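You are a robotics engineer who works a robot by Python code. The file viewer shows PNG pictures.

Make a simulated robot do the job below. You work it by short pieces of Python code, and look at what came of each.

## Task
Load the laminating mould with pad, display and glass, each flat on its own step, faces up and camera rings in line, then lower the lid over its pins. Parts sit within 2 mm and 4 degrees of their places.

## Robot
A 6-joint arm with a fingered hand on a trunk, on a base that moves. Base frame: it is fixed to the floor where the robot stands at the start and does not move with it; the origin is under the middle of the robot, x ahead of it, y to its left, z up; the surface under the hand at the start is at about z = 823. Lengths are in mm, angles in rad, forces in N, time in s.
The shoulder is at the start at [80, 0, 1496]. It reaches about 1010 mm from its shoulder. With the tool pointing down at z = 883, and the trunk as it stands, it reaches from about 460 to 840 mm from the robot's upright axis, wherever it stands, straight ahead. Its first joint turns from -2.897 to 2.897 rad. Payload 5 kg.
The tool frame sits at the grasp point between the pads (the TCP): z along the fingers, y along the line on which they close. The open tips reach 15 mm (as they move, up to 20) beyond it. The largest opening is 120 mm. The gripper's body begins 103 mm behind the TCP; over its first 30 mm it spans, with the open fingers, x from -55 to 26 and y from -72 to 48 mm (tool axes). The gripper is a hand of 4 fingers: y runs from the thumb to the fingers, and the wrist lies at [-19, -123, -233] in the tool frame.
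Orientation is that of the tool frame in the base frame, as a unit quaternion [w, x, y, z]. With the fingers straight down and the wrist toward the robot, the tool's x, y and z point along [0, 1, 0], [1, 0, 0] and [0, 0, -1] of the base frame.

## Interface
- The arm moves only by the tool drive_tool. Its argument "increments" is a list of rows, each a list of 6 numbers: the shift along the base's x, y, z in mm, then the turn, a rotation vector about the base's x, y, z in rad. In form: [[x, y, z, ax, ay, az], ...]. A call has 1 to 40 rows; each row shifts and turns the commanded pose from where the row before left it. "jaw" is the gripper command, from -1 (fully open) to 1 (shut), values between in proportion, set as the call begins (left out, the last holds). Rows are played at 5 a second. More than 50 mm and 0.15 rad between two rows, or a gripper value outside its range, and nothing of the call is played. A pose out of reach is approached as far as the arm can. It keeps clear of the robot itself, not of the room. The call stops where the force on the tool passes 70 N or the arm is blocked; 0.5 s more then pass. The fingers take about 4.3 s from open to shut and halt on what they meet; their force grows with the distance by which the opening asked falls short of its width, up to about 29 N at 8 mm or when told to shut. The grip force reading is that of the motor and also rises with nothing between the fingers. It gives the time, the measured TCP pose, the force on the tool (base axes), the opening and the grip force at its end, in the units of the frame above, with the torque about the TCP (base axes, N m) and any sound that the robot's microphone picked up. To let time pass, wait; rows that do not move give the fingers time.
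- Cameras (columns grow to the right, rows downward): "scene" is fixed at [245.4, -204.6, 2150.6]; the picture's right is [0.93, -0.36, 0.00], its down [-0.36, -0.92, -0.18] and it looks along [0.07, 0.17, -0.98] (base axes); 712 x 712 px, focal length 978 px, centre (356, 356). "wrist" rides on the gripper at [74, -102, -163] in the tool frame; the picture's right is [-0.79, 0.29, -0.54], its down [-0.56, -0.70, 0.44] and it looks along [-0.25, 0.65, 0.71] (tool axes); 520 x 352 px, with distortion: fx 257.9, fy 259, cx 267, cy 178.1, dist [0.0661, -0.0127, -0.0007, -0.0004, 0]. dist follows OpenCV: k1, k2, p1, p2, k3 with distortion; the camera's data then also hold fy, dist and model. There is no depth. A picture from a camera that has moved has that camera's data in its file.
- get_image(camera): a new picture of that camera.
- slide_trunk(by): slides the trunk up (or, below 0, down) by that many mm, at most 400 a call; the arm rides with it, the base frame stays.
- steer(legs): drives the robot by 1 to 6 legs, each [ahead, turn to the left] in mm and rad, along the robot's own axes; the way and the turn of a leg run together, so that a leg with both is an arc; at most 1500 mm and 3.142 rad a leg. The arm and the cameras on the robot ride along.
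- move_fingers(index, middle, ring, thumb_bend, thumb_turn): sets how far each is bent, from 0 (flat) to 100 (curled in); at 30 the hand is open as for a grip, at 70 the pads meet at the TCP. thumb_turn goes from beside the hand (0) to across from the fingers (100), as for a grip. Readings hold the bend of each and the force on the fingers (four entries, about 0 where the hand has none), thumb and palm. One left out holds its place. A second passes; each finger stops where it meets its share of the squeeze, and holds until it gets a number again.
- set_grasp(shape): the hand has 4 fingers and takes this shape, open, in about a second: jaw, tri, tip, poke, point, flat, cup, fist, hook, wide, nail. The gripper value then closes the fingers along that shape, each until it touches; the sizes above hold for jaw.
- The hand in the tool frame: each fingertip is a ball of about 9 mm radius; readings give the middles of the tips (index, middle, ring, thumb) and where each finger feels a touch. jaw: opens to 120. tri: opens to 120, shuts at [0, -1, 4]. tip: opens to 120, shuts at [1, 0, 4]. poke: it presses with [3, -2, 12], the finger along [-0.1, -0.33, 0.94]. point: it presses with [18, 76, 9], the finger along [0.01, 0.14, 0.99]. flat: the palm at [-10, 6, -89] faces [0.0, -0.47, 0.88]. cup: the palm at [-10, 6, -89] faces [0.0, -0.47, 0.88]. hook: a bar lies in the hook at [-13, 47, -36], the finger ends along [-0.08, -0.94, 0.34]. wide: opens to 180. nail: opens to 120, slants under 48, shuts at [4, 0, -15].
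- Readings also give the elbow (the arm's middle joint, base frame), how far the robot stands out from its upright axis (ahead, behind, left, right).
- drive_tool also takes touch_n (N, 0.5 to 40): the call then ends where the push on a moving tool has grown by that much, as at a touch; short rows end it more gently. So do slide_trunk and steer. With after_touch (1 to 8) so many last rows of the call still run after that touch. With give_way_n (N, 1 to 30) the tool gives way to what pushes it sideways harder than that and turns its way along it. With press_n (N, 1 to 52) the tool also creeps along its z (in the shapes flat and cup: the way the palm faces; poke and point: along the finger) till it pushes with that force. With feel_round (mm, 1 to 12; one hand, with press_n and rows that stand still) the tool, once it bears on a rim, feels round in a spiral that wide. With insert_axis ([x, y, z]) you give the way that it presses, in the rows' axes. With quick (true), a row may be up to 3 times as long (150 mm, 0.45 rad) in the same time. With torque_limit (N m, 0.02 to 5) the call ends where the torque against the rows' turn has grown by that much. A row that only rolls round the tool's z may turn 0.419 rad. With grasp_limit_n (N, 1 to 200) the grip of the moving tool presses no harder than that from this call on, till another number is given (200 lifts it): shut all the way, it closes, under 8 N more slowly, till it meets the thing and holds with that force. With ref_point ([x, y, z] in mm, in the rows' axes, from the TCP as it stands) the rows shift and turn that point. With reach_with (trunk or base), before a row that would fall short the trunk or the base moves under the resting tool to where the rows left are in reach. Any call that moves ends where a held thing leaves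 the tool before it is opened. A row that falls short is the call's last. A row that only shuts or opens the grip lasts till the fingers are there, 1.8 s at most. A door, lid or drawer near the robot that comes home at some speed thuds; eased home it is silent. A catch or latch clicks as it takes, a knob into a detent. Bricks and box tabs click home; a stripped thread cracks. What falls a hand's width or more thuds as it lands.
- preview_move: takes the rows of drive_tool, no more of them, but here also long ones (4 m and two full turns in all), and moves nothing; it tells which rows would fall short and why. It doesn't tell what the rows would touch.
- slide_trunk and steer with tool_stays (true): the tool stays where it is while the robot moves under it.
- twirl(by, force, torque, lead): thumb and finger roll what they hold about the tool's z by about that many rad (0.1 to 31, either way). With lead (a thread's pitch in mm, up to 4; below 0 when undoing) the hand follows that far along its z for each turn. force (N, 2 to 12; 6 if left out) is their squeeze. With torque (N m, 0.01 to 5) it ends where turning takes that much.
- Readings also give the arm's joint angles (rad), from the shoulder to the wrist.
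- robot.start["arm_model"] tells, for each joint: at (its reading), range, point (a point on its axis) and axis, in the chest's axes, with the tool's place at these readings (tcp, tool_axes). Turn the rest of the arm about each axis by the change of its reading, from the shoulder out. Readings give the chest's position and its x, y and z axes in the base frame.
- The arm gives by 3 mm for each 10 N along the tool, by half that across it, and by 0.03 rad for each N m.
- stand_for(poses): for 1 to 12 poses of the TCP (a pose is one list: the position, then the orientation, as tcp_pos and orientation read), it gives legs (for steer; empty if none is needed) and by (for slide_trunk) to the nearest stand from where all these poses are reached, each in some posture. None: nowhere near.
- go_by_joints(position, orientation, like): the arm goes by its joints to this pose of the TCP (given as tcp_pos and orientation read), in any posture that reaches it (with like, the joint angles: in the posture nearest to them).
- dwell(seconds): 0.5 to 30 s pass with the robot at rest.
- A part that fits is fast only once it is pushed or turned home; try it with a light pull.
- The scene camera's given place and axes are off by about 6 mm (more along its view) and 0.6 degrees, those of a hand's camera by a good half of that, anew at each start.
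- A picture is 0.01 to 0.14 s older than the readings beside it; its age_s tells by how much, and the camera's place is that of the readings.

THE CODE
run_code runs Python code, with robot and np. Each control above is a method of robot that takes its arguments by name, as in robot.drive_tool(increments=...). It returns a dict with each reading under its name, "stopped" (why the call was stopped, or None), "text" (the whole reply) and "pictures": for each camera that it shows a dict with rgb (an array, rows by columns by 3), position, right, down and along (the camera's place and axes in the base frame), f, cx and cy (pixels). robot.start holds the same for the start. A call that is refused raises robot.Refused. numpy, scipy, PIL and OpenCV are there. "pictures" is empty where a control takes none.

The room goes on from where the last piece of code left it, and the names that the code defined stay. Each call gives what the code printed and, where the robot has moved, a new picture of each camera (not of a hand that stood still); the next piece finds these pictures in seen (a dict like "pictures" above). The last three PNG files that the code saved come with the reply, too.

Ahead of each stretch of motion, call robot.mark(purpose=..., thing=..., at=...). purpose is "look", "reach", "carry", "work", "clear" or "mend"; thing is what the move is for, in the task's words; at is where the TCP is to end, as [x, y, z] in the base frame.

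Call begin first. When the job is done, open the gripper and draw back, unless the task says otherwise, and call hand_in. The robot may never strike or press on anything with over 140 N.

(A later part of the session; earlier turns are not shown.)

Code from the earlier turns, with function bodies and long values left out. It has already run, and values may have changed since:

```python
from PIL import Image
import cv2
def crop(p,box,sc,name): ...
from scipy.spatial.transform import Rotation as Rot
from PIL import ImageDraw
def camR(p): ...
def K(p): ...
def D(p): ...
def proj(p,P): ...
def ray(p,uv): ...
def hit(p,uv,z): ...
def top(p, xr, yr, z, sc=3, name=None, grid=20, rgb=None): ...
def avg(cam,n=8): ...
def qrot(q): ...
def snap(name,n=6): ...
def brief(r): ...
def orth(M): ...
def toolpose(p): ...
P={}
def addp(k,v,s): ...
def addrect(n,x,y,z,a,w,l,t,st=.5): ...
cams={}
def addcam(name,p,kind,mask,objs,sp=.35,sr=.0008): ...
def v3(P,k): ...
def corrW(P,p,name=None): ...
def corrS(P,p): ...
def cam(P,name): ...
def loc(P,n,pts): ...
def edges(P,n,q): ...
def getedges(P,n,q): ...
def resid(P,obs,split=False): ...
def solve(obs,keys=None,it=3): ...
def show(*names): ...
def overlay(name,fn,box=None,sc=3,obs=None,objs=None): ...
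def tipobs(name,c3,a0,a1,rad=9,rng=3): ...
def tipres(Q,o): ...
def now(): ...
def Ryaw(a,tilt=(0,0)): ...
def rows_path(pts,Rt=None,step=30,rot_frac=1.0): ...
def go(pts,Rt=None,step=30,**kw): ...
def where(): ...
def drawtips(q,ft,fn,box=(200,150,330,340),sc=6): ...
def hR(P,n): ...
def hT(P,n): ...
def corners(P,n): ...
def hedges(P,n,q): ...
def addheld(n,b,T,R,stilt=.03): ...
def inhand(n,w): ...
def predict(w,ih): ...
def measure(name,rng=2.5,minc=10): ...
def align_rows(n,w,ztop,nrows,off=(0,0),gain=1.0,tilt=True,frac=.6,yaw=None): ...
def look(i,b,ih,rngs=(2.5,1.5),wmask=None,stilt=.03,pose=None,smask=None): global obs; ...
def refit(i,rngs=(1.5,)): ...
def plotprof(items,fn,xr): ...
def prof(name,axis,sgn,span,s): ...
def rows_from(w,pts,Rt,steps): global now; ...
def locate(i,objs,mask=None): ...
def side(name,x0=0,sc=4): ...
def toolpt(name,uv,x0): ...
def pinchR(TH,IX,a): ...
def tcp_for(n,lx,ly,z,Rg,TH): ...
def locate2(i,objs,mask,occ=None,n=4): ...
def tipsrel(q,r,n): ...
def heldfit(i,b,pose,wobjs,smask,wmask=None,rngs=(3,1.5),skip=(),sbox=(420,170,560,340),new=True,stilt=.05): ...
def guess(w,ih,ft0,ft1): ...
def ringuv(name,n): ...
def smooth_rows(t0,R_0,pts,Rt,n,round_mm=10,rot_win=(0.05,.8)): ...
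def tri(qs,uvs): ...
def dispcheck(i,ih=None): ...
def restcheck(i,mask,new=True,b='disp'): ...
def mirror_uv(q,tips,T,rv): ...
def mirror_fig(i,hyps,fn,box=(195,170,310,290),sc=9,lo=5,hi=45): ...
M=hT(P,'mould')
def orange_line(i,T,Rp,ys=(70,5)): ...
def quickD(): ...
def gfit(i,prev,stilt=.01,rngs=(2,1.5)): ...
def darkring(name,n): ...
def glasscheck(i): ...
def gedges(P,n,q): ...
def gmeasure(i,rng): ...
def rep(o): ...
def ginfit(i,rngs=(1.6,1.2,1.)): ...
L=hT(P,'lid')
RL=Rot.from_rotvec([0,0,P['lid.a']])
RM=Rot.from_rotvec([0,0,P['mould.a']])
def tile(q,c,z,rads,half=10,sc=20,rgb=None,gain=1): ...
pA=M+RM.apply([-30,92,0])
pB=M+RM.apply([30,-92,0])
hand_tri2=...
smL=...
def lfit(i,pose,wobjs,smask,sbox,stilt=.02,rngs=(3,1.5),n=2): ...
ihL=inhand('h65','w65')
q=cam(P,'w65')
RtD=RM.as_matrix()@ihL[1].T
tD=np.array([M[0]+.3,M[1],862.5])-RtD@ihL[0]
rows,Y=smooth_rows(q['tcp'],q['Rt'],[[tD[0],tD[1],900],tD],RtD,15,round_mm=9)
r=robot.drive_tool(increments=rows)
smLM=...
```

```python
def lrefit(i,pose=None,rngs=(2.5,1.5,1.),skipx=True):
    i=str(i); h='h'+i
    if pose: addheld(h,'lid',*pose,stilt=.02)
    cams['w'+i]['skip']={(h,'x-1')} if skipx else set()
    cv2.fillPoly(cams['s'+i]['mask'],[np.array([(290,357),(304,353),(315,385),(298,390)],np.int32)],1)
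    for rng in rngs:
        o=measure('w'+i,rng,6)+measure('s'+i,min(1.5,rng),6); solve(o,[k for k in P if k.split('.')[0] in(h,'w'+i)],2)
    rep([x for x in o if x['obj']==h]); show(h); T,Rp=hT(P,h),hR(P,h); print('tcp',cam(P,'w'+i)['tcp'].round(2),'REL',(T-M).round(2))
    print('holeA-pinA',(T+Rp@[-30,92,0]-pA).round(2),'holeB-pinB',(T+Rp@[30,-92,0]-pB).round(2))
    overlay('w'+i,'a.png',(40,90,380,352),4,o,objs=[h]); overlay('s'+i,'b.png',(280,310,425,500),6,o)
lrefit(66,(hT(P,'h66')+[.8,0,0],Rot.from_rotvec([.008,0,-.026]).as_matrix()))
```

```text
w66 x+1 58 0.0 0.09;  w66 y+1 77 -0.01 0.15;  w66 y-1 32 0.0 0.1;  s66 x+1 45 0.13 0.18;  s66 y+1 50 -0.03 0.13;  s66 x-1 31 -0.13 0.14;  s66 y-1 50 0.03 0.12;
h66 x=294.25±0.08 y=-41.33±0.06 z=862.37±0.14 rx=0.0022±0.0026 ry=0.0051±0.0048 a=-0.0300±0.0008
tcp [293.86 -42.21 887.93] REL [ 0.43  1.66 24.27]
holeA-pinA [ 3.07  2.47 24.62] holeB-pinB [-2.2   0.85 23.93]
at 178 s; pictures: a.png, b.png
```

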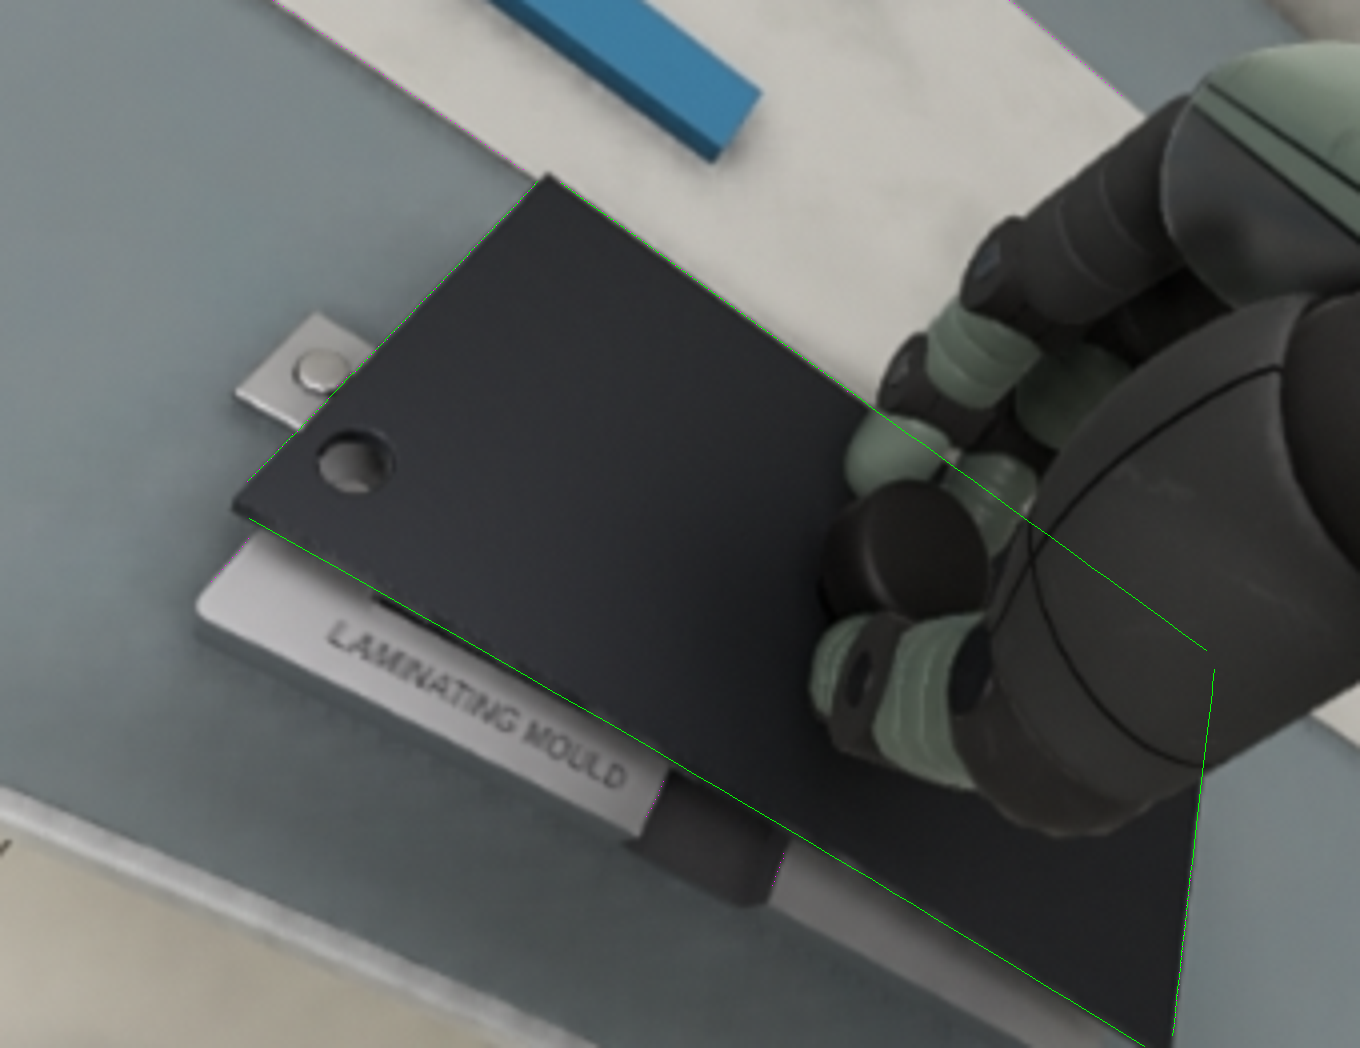

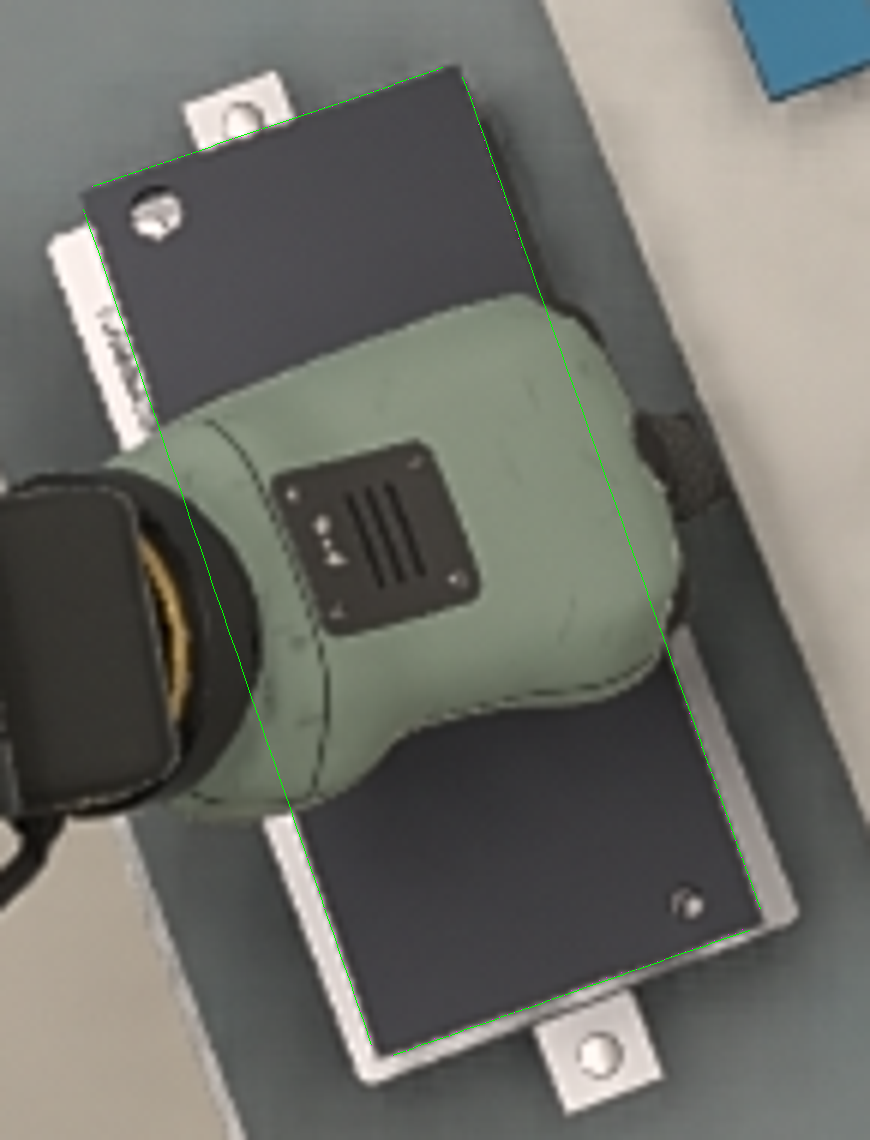

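```python
ihL=inhand('h66','w66')
r=robot.drive_tool(increments=align_rows('h66','w66',860.3,4,frac=1.0,gain=.92,tilt=False)); brief(r)
def lcheck(i,n=2):
    i=str(i); h='h'+i; v=snap(i,n)
    addcam('w'+i,v['W'],'W',hand_tri2,['mould','mat',h],sp=.6,sr=.001); cams['w'+i]['occ']=[h]; addcam('s'+i,v['S'],'S',smLM,[h])
    lrefit(i,predict('w'+i,ihL),rngs=(3,2.5,1.5,1.))
lcheck(67)
```

```text
shift [-0.41 -1.67 -2.07] turn [0.     0.     0.0262]
{'stopped': None, 'time': 179.5, 'tcp_pos': [294.1, -44.6, 885.3], 'orientation': [0.0, 0.701, 0.713, -0.003], 'wrist_force': [0.5, 0.2, -3.0], 'ft_torque': [-0.02, -0.02, 0.01], 'width': 23.0, 'gripper_force': 9.8, 'finger forces': [4.9, 3.8, 0.0, 0.0, 8.5, 0.0], 'fingertips': [[11.7, 19.6, 4.8], [-12.1, 18.9, 6.0], [-32.9, -5.1, -77.0], [-0.3, -23.3, 3.1]]}
  > touch: [[8.0, 12.9, 6.2], [-9.2, 13.4, 5.1], -, [0.5, -15.2, 4.3]]
  > joints allow a turn about the tool's z of: [1.92, -1.745]
  w67 x+1 58 -0.02 0.15;  w67 y+1 79 0.05 0.09;  w67 y-1 33 0.01 0.12;  s67 x+1 46 0.13 0.1;  s67 y+1 50 -0.09 0.16;  s67 x-1 31 -0.1 0.13;  s67 y-1 31 -0.05 0.55;
h67 x=293.86±0.08 y=-44.70±0.07 z=861.71±0.15 rx=0.0140±0.0028 ry=0.0083±0.0054 a=0.0066±0.0009
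tcp [293.67 -44.38 886.05] REL [ 0.05 -1.71 23.61]
holeA-pinA [-0.7  -1.97 25.15] holeB-pinB [ 0.79 -1.45 22.07]
at 180 s; pictures: scene, wrist, a.png, b.png
```

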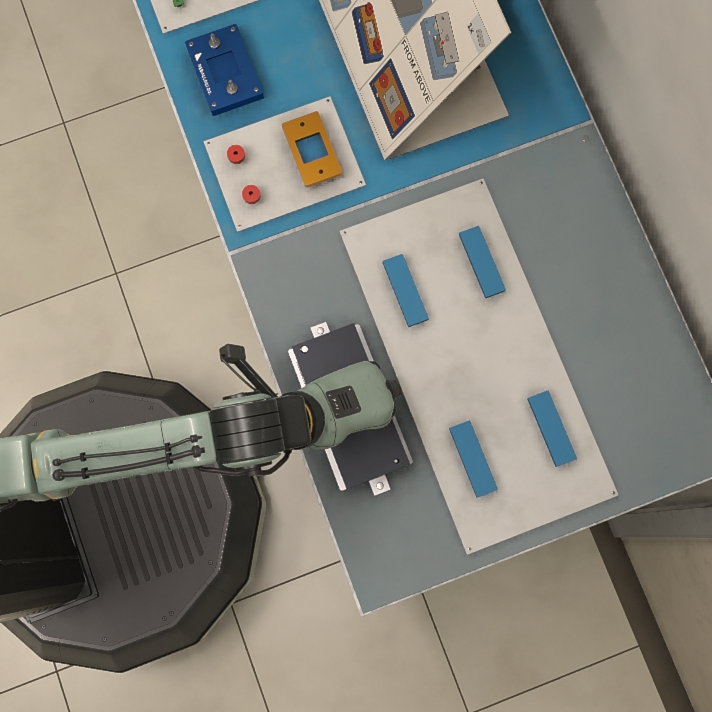

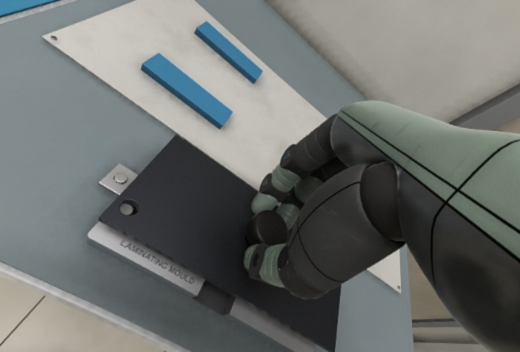

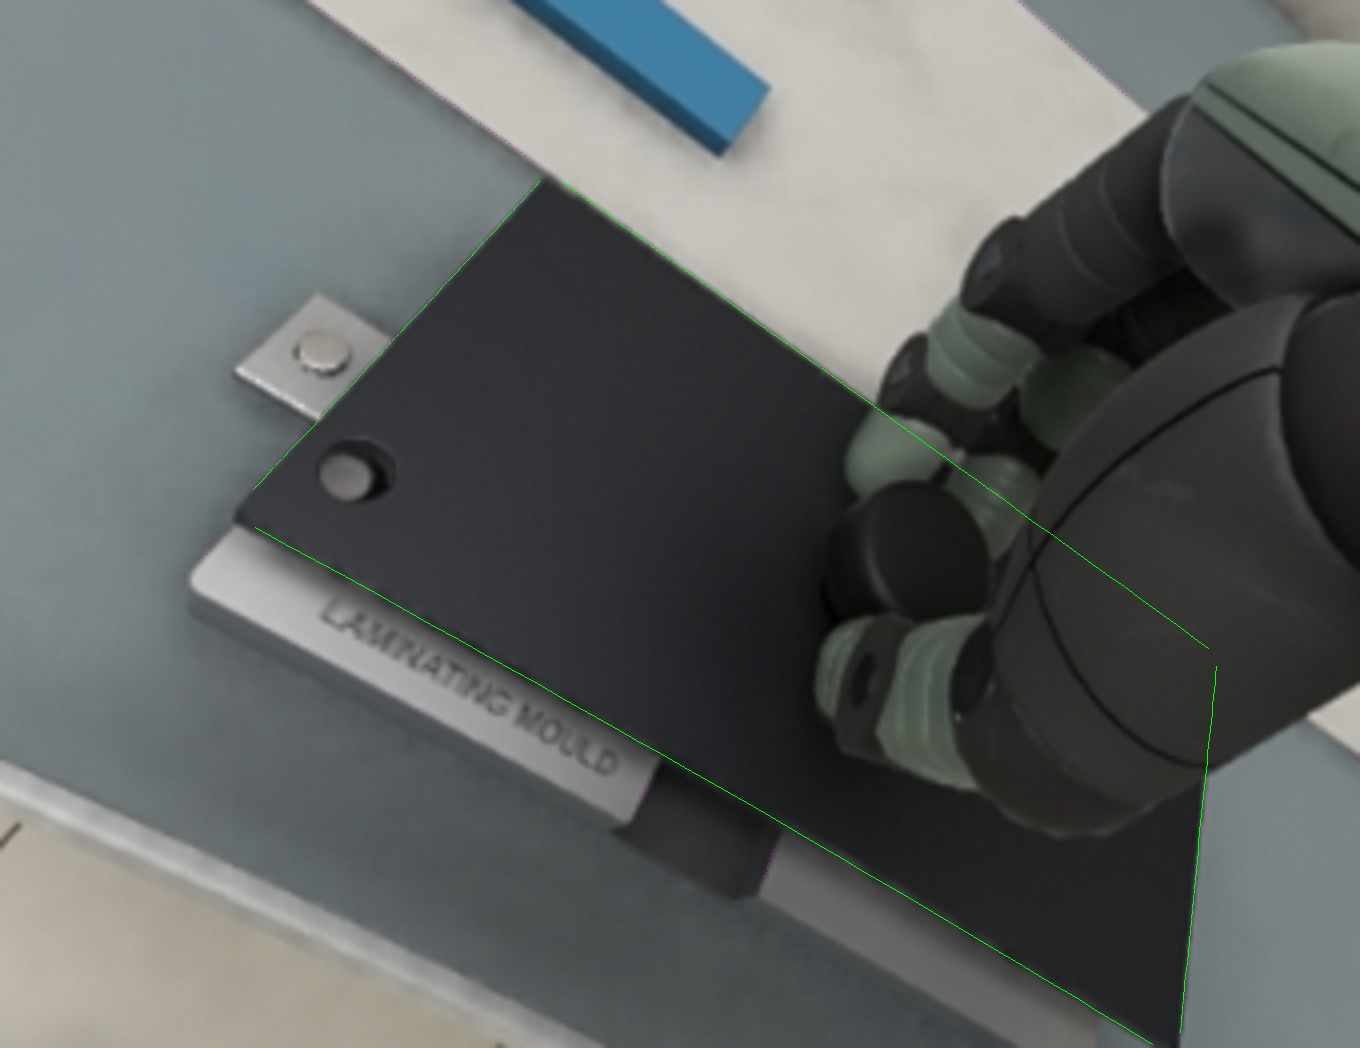

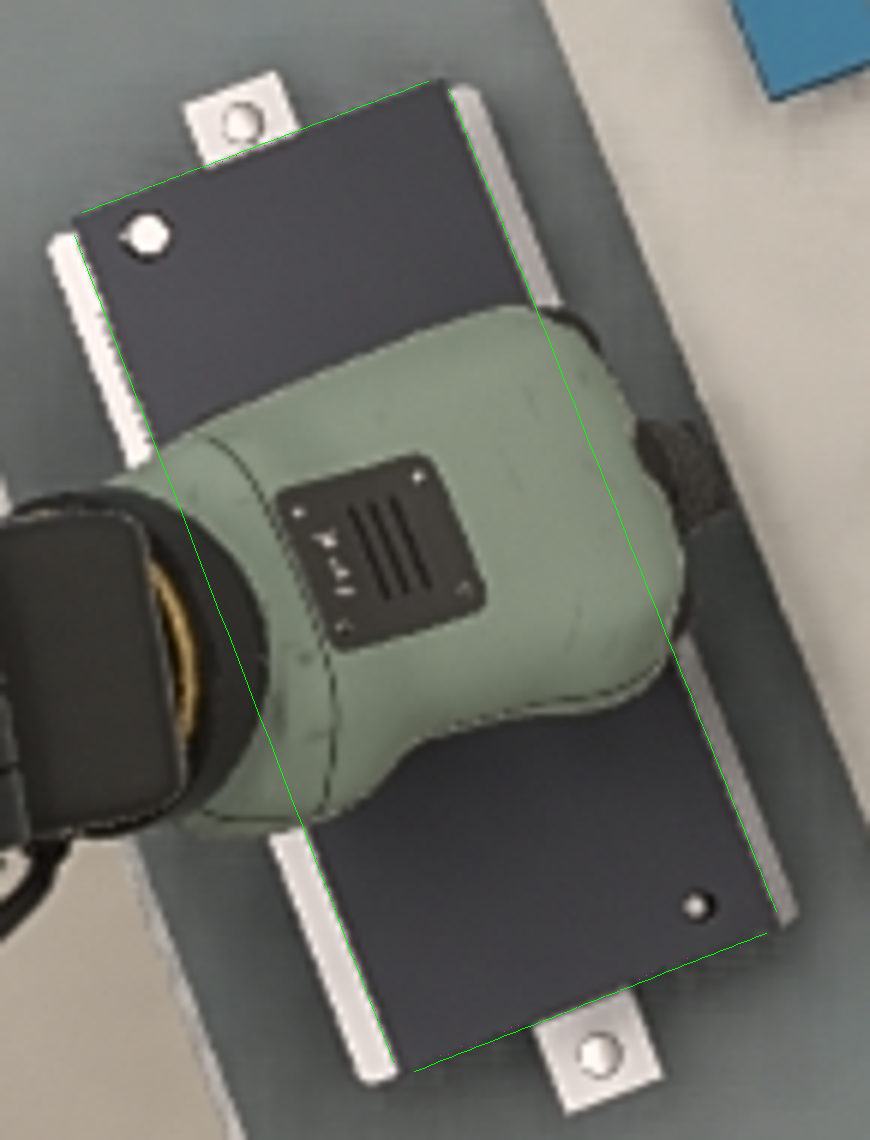

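```python
def holes(i):
    i=str(i); h='h'+i; T,Rp=hT(P,h),hR(P,h); ts=[]
    for cn,loc,pin,rh,rp,gain in (('w',[-30,92,0],pA,5.9,3.8,2.5),('s',[-30,92,0],pA,5.9,3.8,2),('s',[30,-92,0],pB,3.9,1.8,2.2)):
        q=cam(P,cn+i); H=T+Rp@loc; a=Image.fromarray(tile(q,H,H[2],[rh],gain=gain)); d=ImageDraw.Draw(a)
        X=hit(q,proj(q,np.r_[pin[:2],853.7]),H[2])[0]; u,v=200-(X[1]-H[1])*20,200-(X[0]-H[0])*20; d.ellipse([u-rp*20,v-rp*20,u+rp*20,v+rp*20],outline=(255,0,0)); ts.append(np.array(a))
    return np.hstack(ts)
Image.fromarray(np.vstack([holes(66),holes(67)])).save('c.png')
```

```text
at 180 s; pictures: c.png
```

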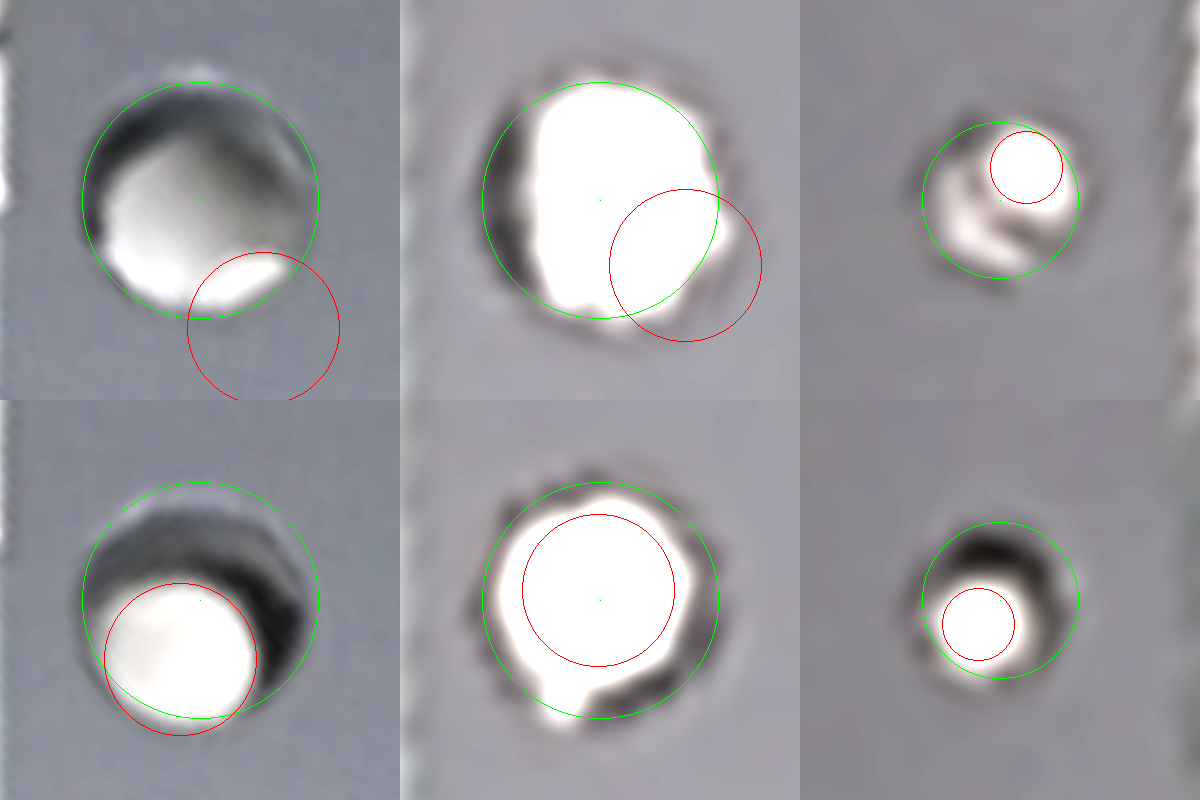

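```python
ihL=inhand('h67','w67')
r=robot.drive_tool(increments=[[0,.4,-.6,-.002,0,-.002]]*3); brief(r); lcheck(68); Image.fromarray(holes(68)).save('c.png')
```

```text
{'stopped': None, 'time': 180.6, 'tcp_pos': [293.2, -43.0, 884.5], 'orientation': [0.003, 0.703, 0.711, -0.005], 'wrist_force': [0.6, -0.5, -2.4], 'ft_torque': [-0.01, -0.02, 0.02], 'width': 23.0, 'gripper_force': 10.1, 'finger forces': [4.9, 3.7, 0.0, 0.0, 8.4, 0.0], 'fingertips': [[11.7, 19.6, 4.8], [-12.1, 18.9, 6.0], [-32.9, -5.1, -77.0], [-0.3, -23.3, 3.1]]}
  > touch: [[8.1, 13.4, 6.5], [-9.1, 12.6, 5.0], -, [0.0, -14.8, 3.1]]
  > joints allow a turn about the tool's z of: [1.92, -1.745]
  w68 x+1 59 -0.0 0.37;  w68 y+1 80 0.03 0.12;  w68 y-1 33 -0.01 0.1;  s68 x+1 46 0.12 0.11;  s68 y+1 48 0.06 0.14;  s68 x-1 31 -0.13 0.15;  s68 y-1 32 -0.48 0.21;
h68 x=293.62±0.08 y=-43.85±0.07 z=860.83±0.16 rx=0.0254±0.0030 ry=0.0167±0.0058 a=0.0021±0.0009
tcp [293.29 -43.   884.1 ] REL [-0.19 -0.86 22.72]
holeA-pinA [-0.5  -1.   25.56] holeB-pinB [ 0.12 -0.71 19.89]
at 181 s; pictures: scene, wrist, a.png, b.png, c.png
```

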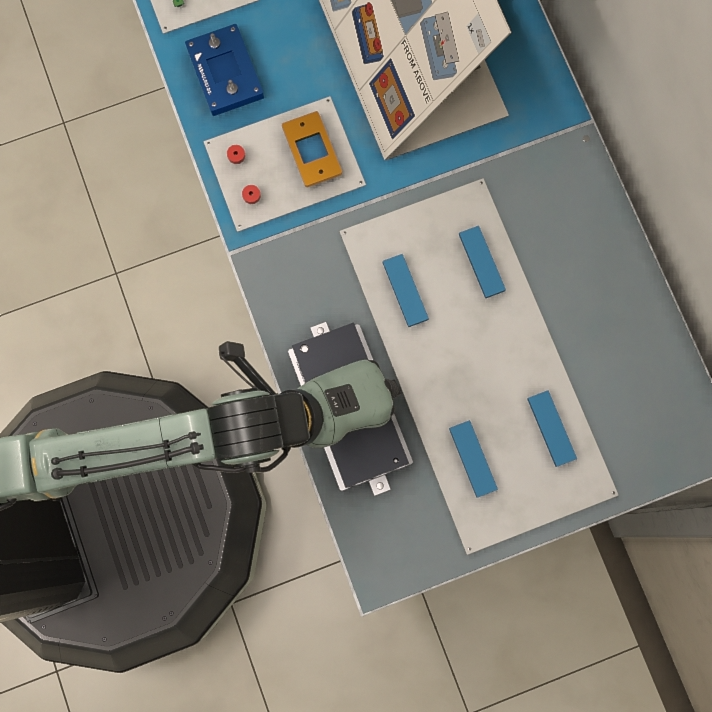

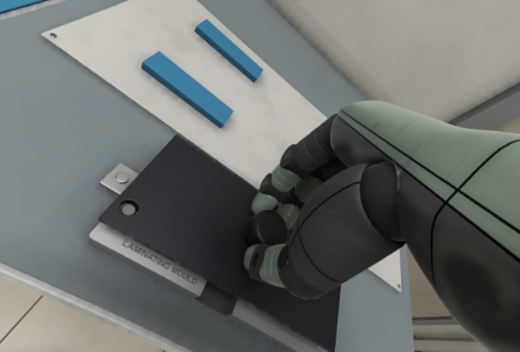

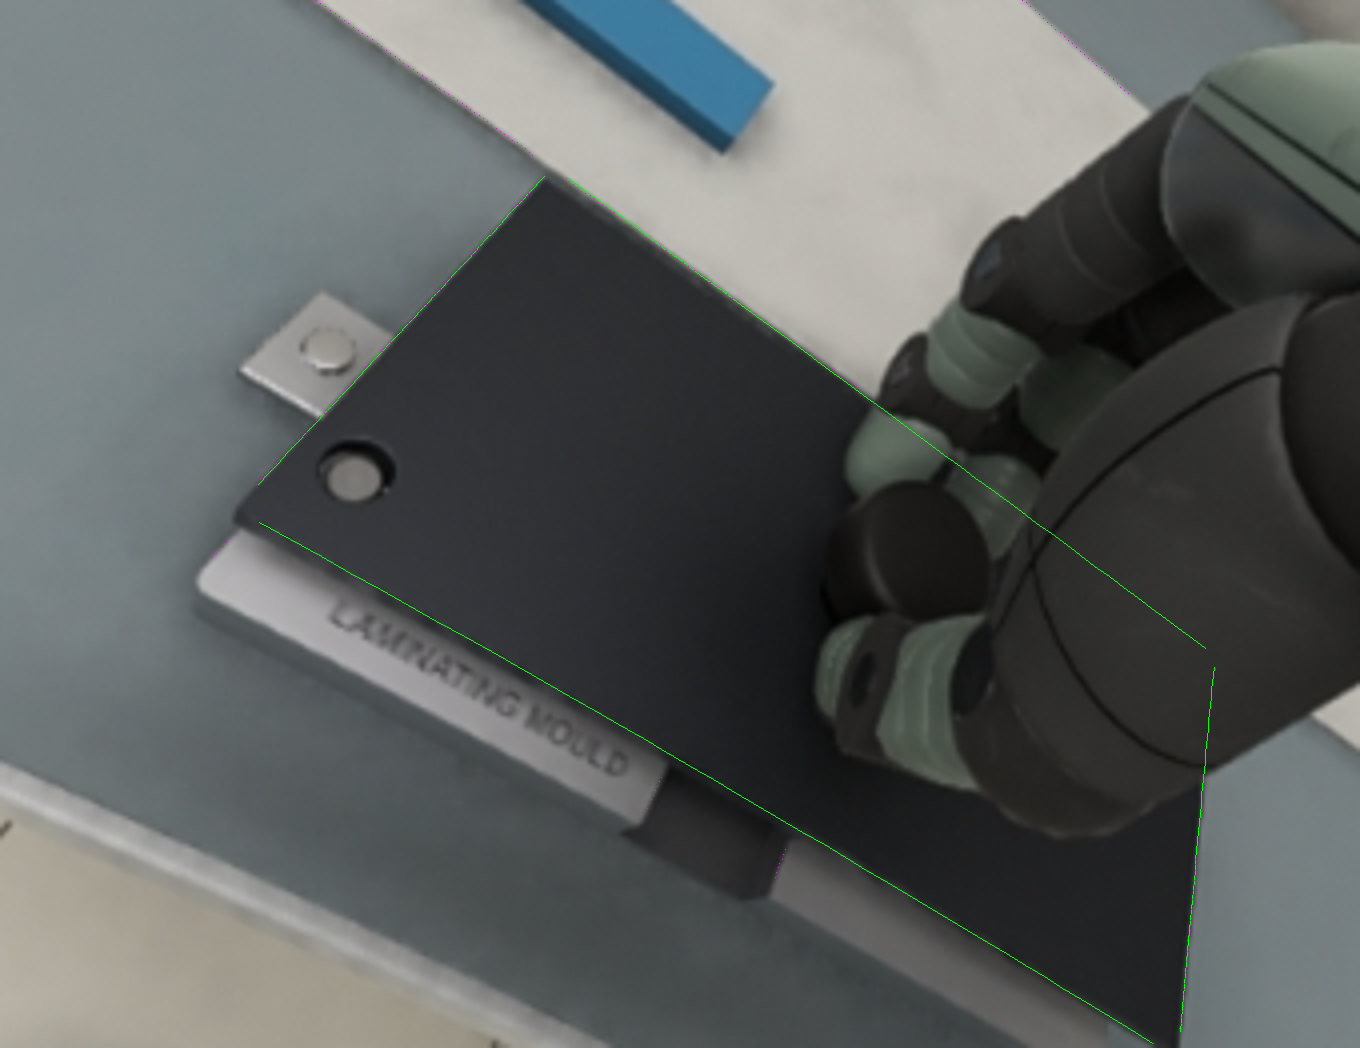

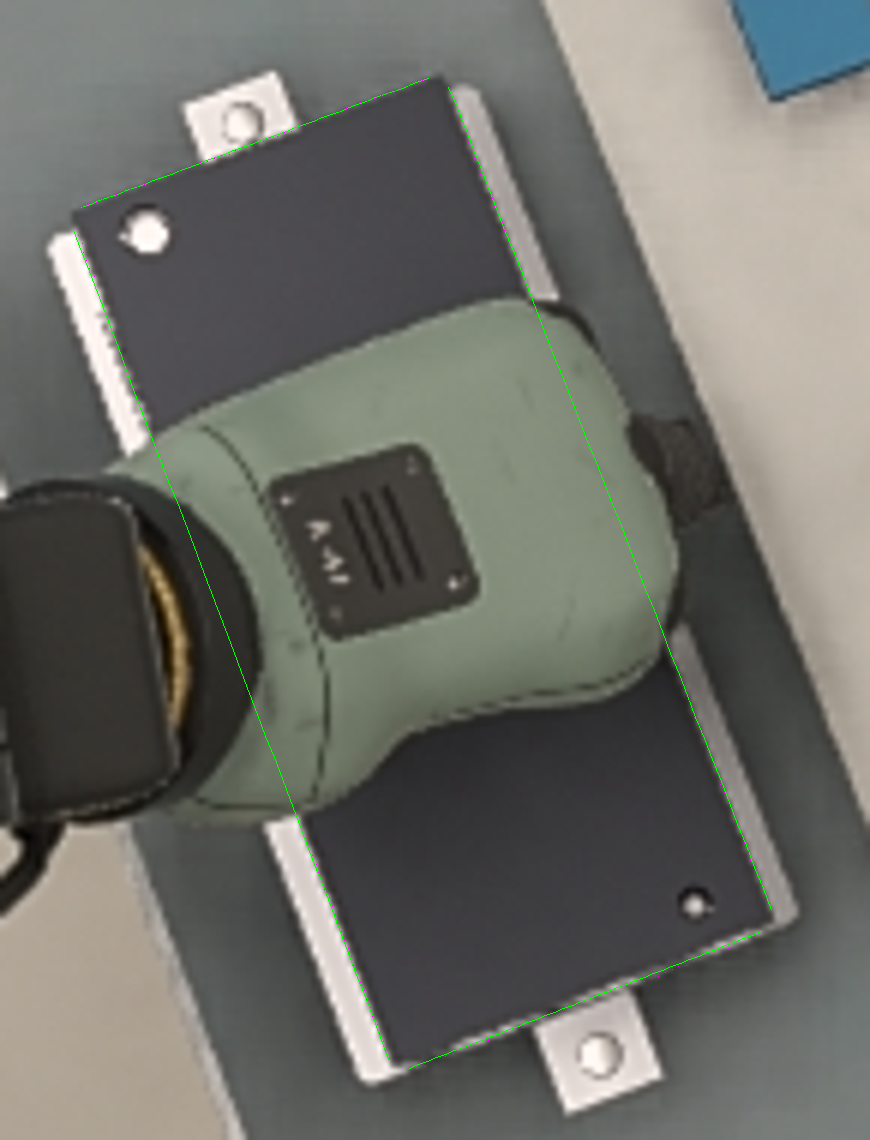

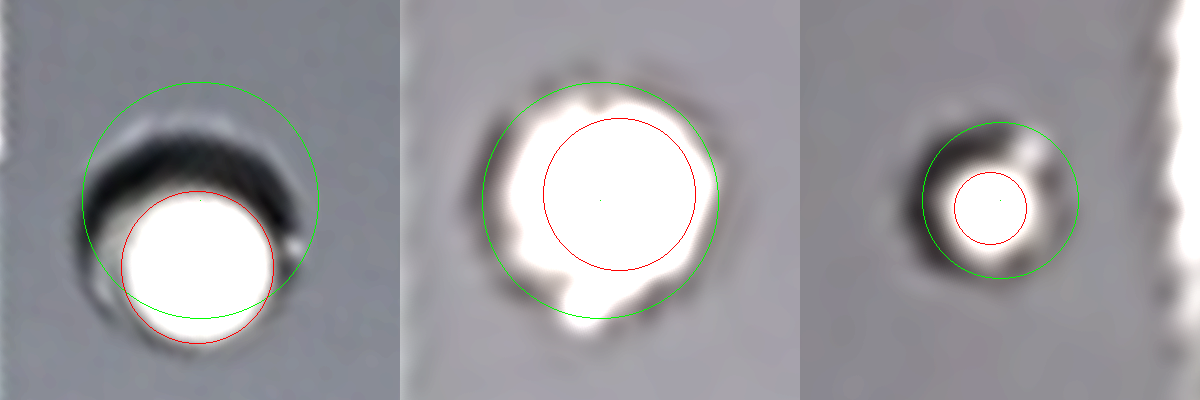

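```python
rows=[[.1,0,-1,.001,0,0],[.1,0,-1.3,.001,0,0],[0,0,-1.5,.001,0,0],[0,0,-1.5,.001,0,0]]+[[0,0,-1.5,0,0,0]]*4+[[0,0,-1,0,0,0]]*7
r=robot.drive_tool(increments=rows,touch_n=3); brief(r); where()
v=snap('69',2); crop(dict(rgb=np.clip(v['W']['f32']*1.5,0,255).astype(np.uint8)),(40,90,380,352),4,'a.png'); crop(v['S'],(280,310,425,500),6,'b.png')
```

```text
{'stopped': "stopped in row 15: the force on the tool changed by as much as was asked; the commanded pose now lies on the row's line, as far along as the tool got", 'time': 184.0, 'tcp_pos': [295.6, -44.0, 869.4], 'orientation': [0.004, 0.703, 0.711, -0.004], 'wrist_force': [0.8, 1.0, -2.1], 'ft_torque': [-0.02, 0.0, 0.03], 'width': 23.1, 'gripper_force': 9.9, 'finger forces': [5.1, 3.9, 0.0, 0.0, 8.7, 0.0], 'fingertips': [[11.7, 19.6, 4.8], [-11.9, 18.4, 4.0], [-32.9, -5.1, -77.0], [-0.3, -23.3, 3.1]]}
  > touch: [[7.8, 12.6, 5.5], [-9.2, 13.2, 5.3], -, [0.0, -15.1, 3.6]]
  > joints allow a turn about the tool's z of: [1.92, -1.92]
  > stopped in row 15: the force on the tool changed by as much as was asked; the commanded pose now lies on the row's line, as far along as the tool got
now [293.73 -43.23 869.68] rot [-0.0122  0.0012  0.0112]
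at 184 s; pictures: scene, wrist, a.png, b.png
```

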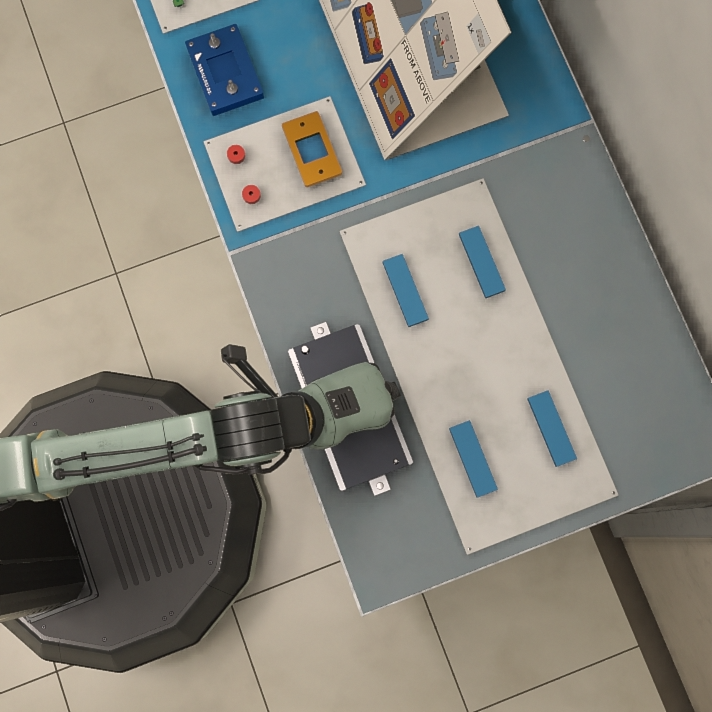

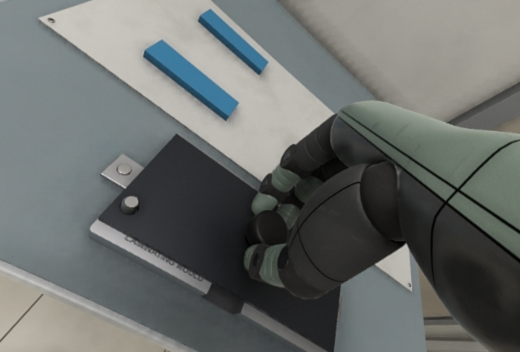

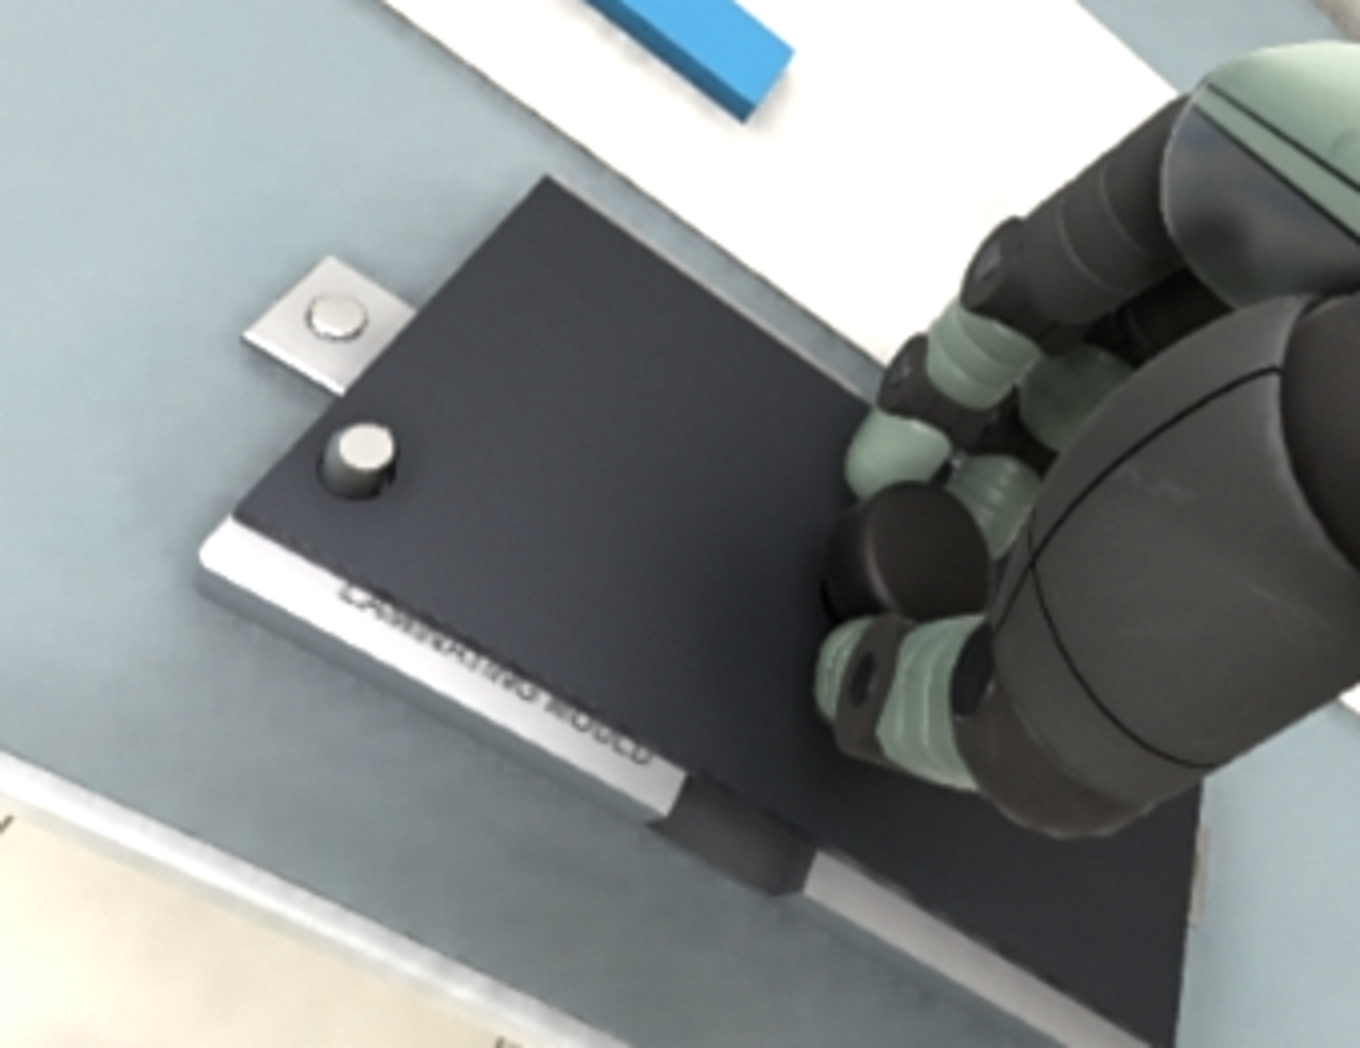

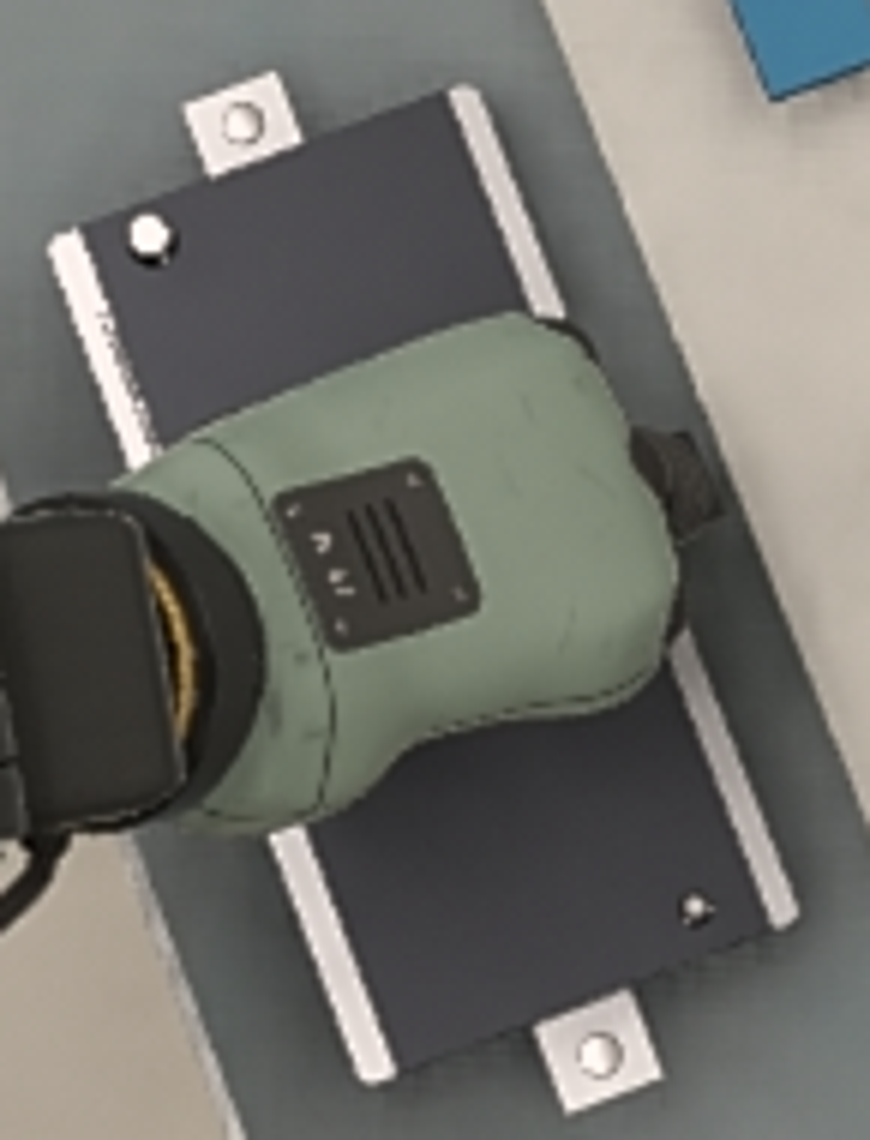

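```python
r=robot.drive_tool(increments=[[0,0,-.7,0,0,0]]*2+[[0,0,0,0,0,0]]*2); brief(r); where()
```

```text
{'stopped': None, 'time': 184.8, 'tcp_pos': [295.6, -44.0, 869.3], 'orientation': [0.004, 0.703, 0.711, -0.004], 'wrist_force': [-0.6, -0.5, -0.4], 'ft_torque': [0.01, 0.01, -0.02], 'width': 23.1, 'gripper_force': 10.3, 'finger forces': [5.1, 3.9, 0.1, 0.0, 9.1, 0.0], 'fingertips': [[11.7, 19.6, 4.8], [-11.9, 18.4, 4.0], [-32.9, -5.1, -77.0], [-0.3, -23.3, 3.1]]}
  > mean force: [0.01, -0.07, -0.59]
  > touch: [[7.7, 12.9, 5.4], [-9.6, 13.3, 5.0], -, [0.0, -16.0, 4.3]]
  > joints allow a turn about the tool's z of: [1.92, -1.92]
now [293.78 -43.23 869.51] rot [-0.0122  0.0009  0.0112]
at 185 s; pictures: scene, wrist
```

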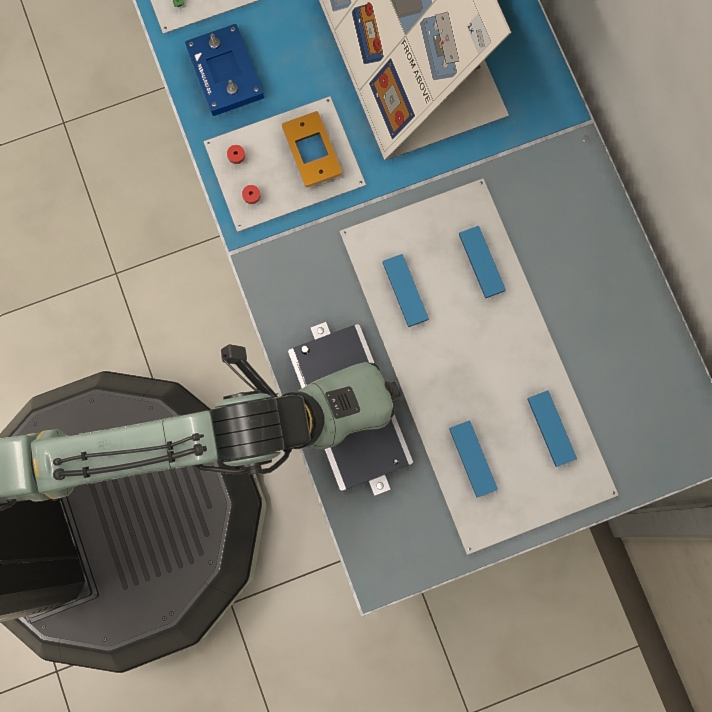

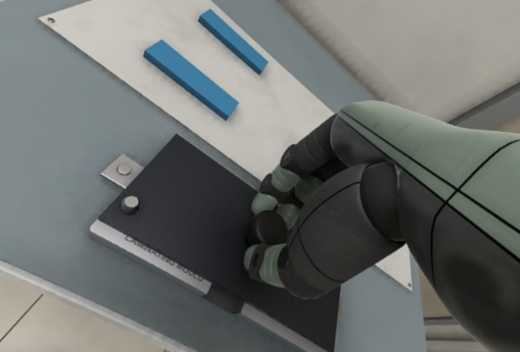

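```python
robot.mark(purpose='clear',thing='lid',at=[330.0,90.0,990.0])
r=robot.drive_tool(increments=[[0,0,0,0,0,0]]*2,jaw=0.2); brief(r)
v=snap('70',3); i='70'; h='h70'
hand_tri3=[[(520,125),(345,95),(295,125),(250,185),(235,215),(230,275),(245,300),(300,315),(335,308),(405,260),(470,352),(520,352)]]
addcam('w70',v['W'],'W',hand_tri3,['mould','mat',h],sp=.6,sr=.001); cams['w70']['occ']=[h]; addcam('s70',v['S'],'S',smLM,[h])
lrefit('70',(M+[0,0,5.8],RM.as_matrix()),rngs=(2,1.5,1.))
Image.fromarray(holes(70)).save('c.png')
```

```text
{'stopped': None, 'time': 186.4, 'tcp_pos': [294.0, -42.9, 867.0], 'orientation': [0.003, 0.703, 0.711, -0.005], 'wrist_force': [-0.8, 0.3, -0.5], 'ft_torque': [0.0, -0.02, 0.0], 'width': 47.7, 'gripper_force': 0.0, 'finger forces': [0.0, 0.0, 0.0, 0.0, 0.1, 0.0], 'fingertips': [[12.6, 33.2, 4.8], [-11.6, 32.2, 4.4], [-33.3, -8.5, -66.0], [-1.1, -35.5, 3.3]]}
  > mean force: [0.1, -0.1, 0.61]
  > joints allow a turn about the tool's z of: [1.92, -1.92]
  w70 x+1 56 0.02 0.09;  w70 y+1 80 0.03 0.08;  w70 y-1 31 -0.0 0.18;  s70 x+1 45 0.11 0.13;  s70 y+1 49 0.1 0.16;  s70 x-1 30 -0.14 0.14;  s70 y-1 30 -0.41 0.52;
h70 x=294.22±0.08 y=-43.66±0.08 z=844.06±0.15 rx=0.0078±0.0029 ry=0.0141±0.0055 a=0.0002±0.0009
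tcp [293.69 -43.5  867.66] REL [ 0.41 -0.67  5.96]
holeA-pinA [ 0.26 -0.73  7.1 ] holeB-pinB [ 0.56 -0.61  4.82]
at 186 s; pictures: scene, wrist, a.png, b.png, c.png
```

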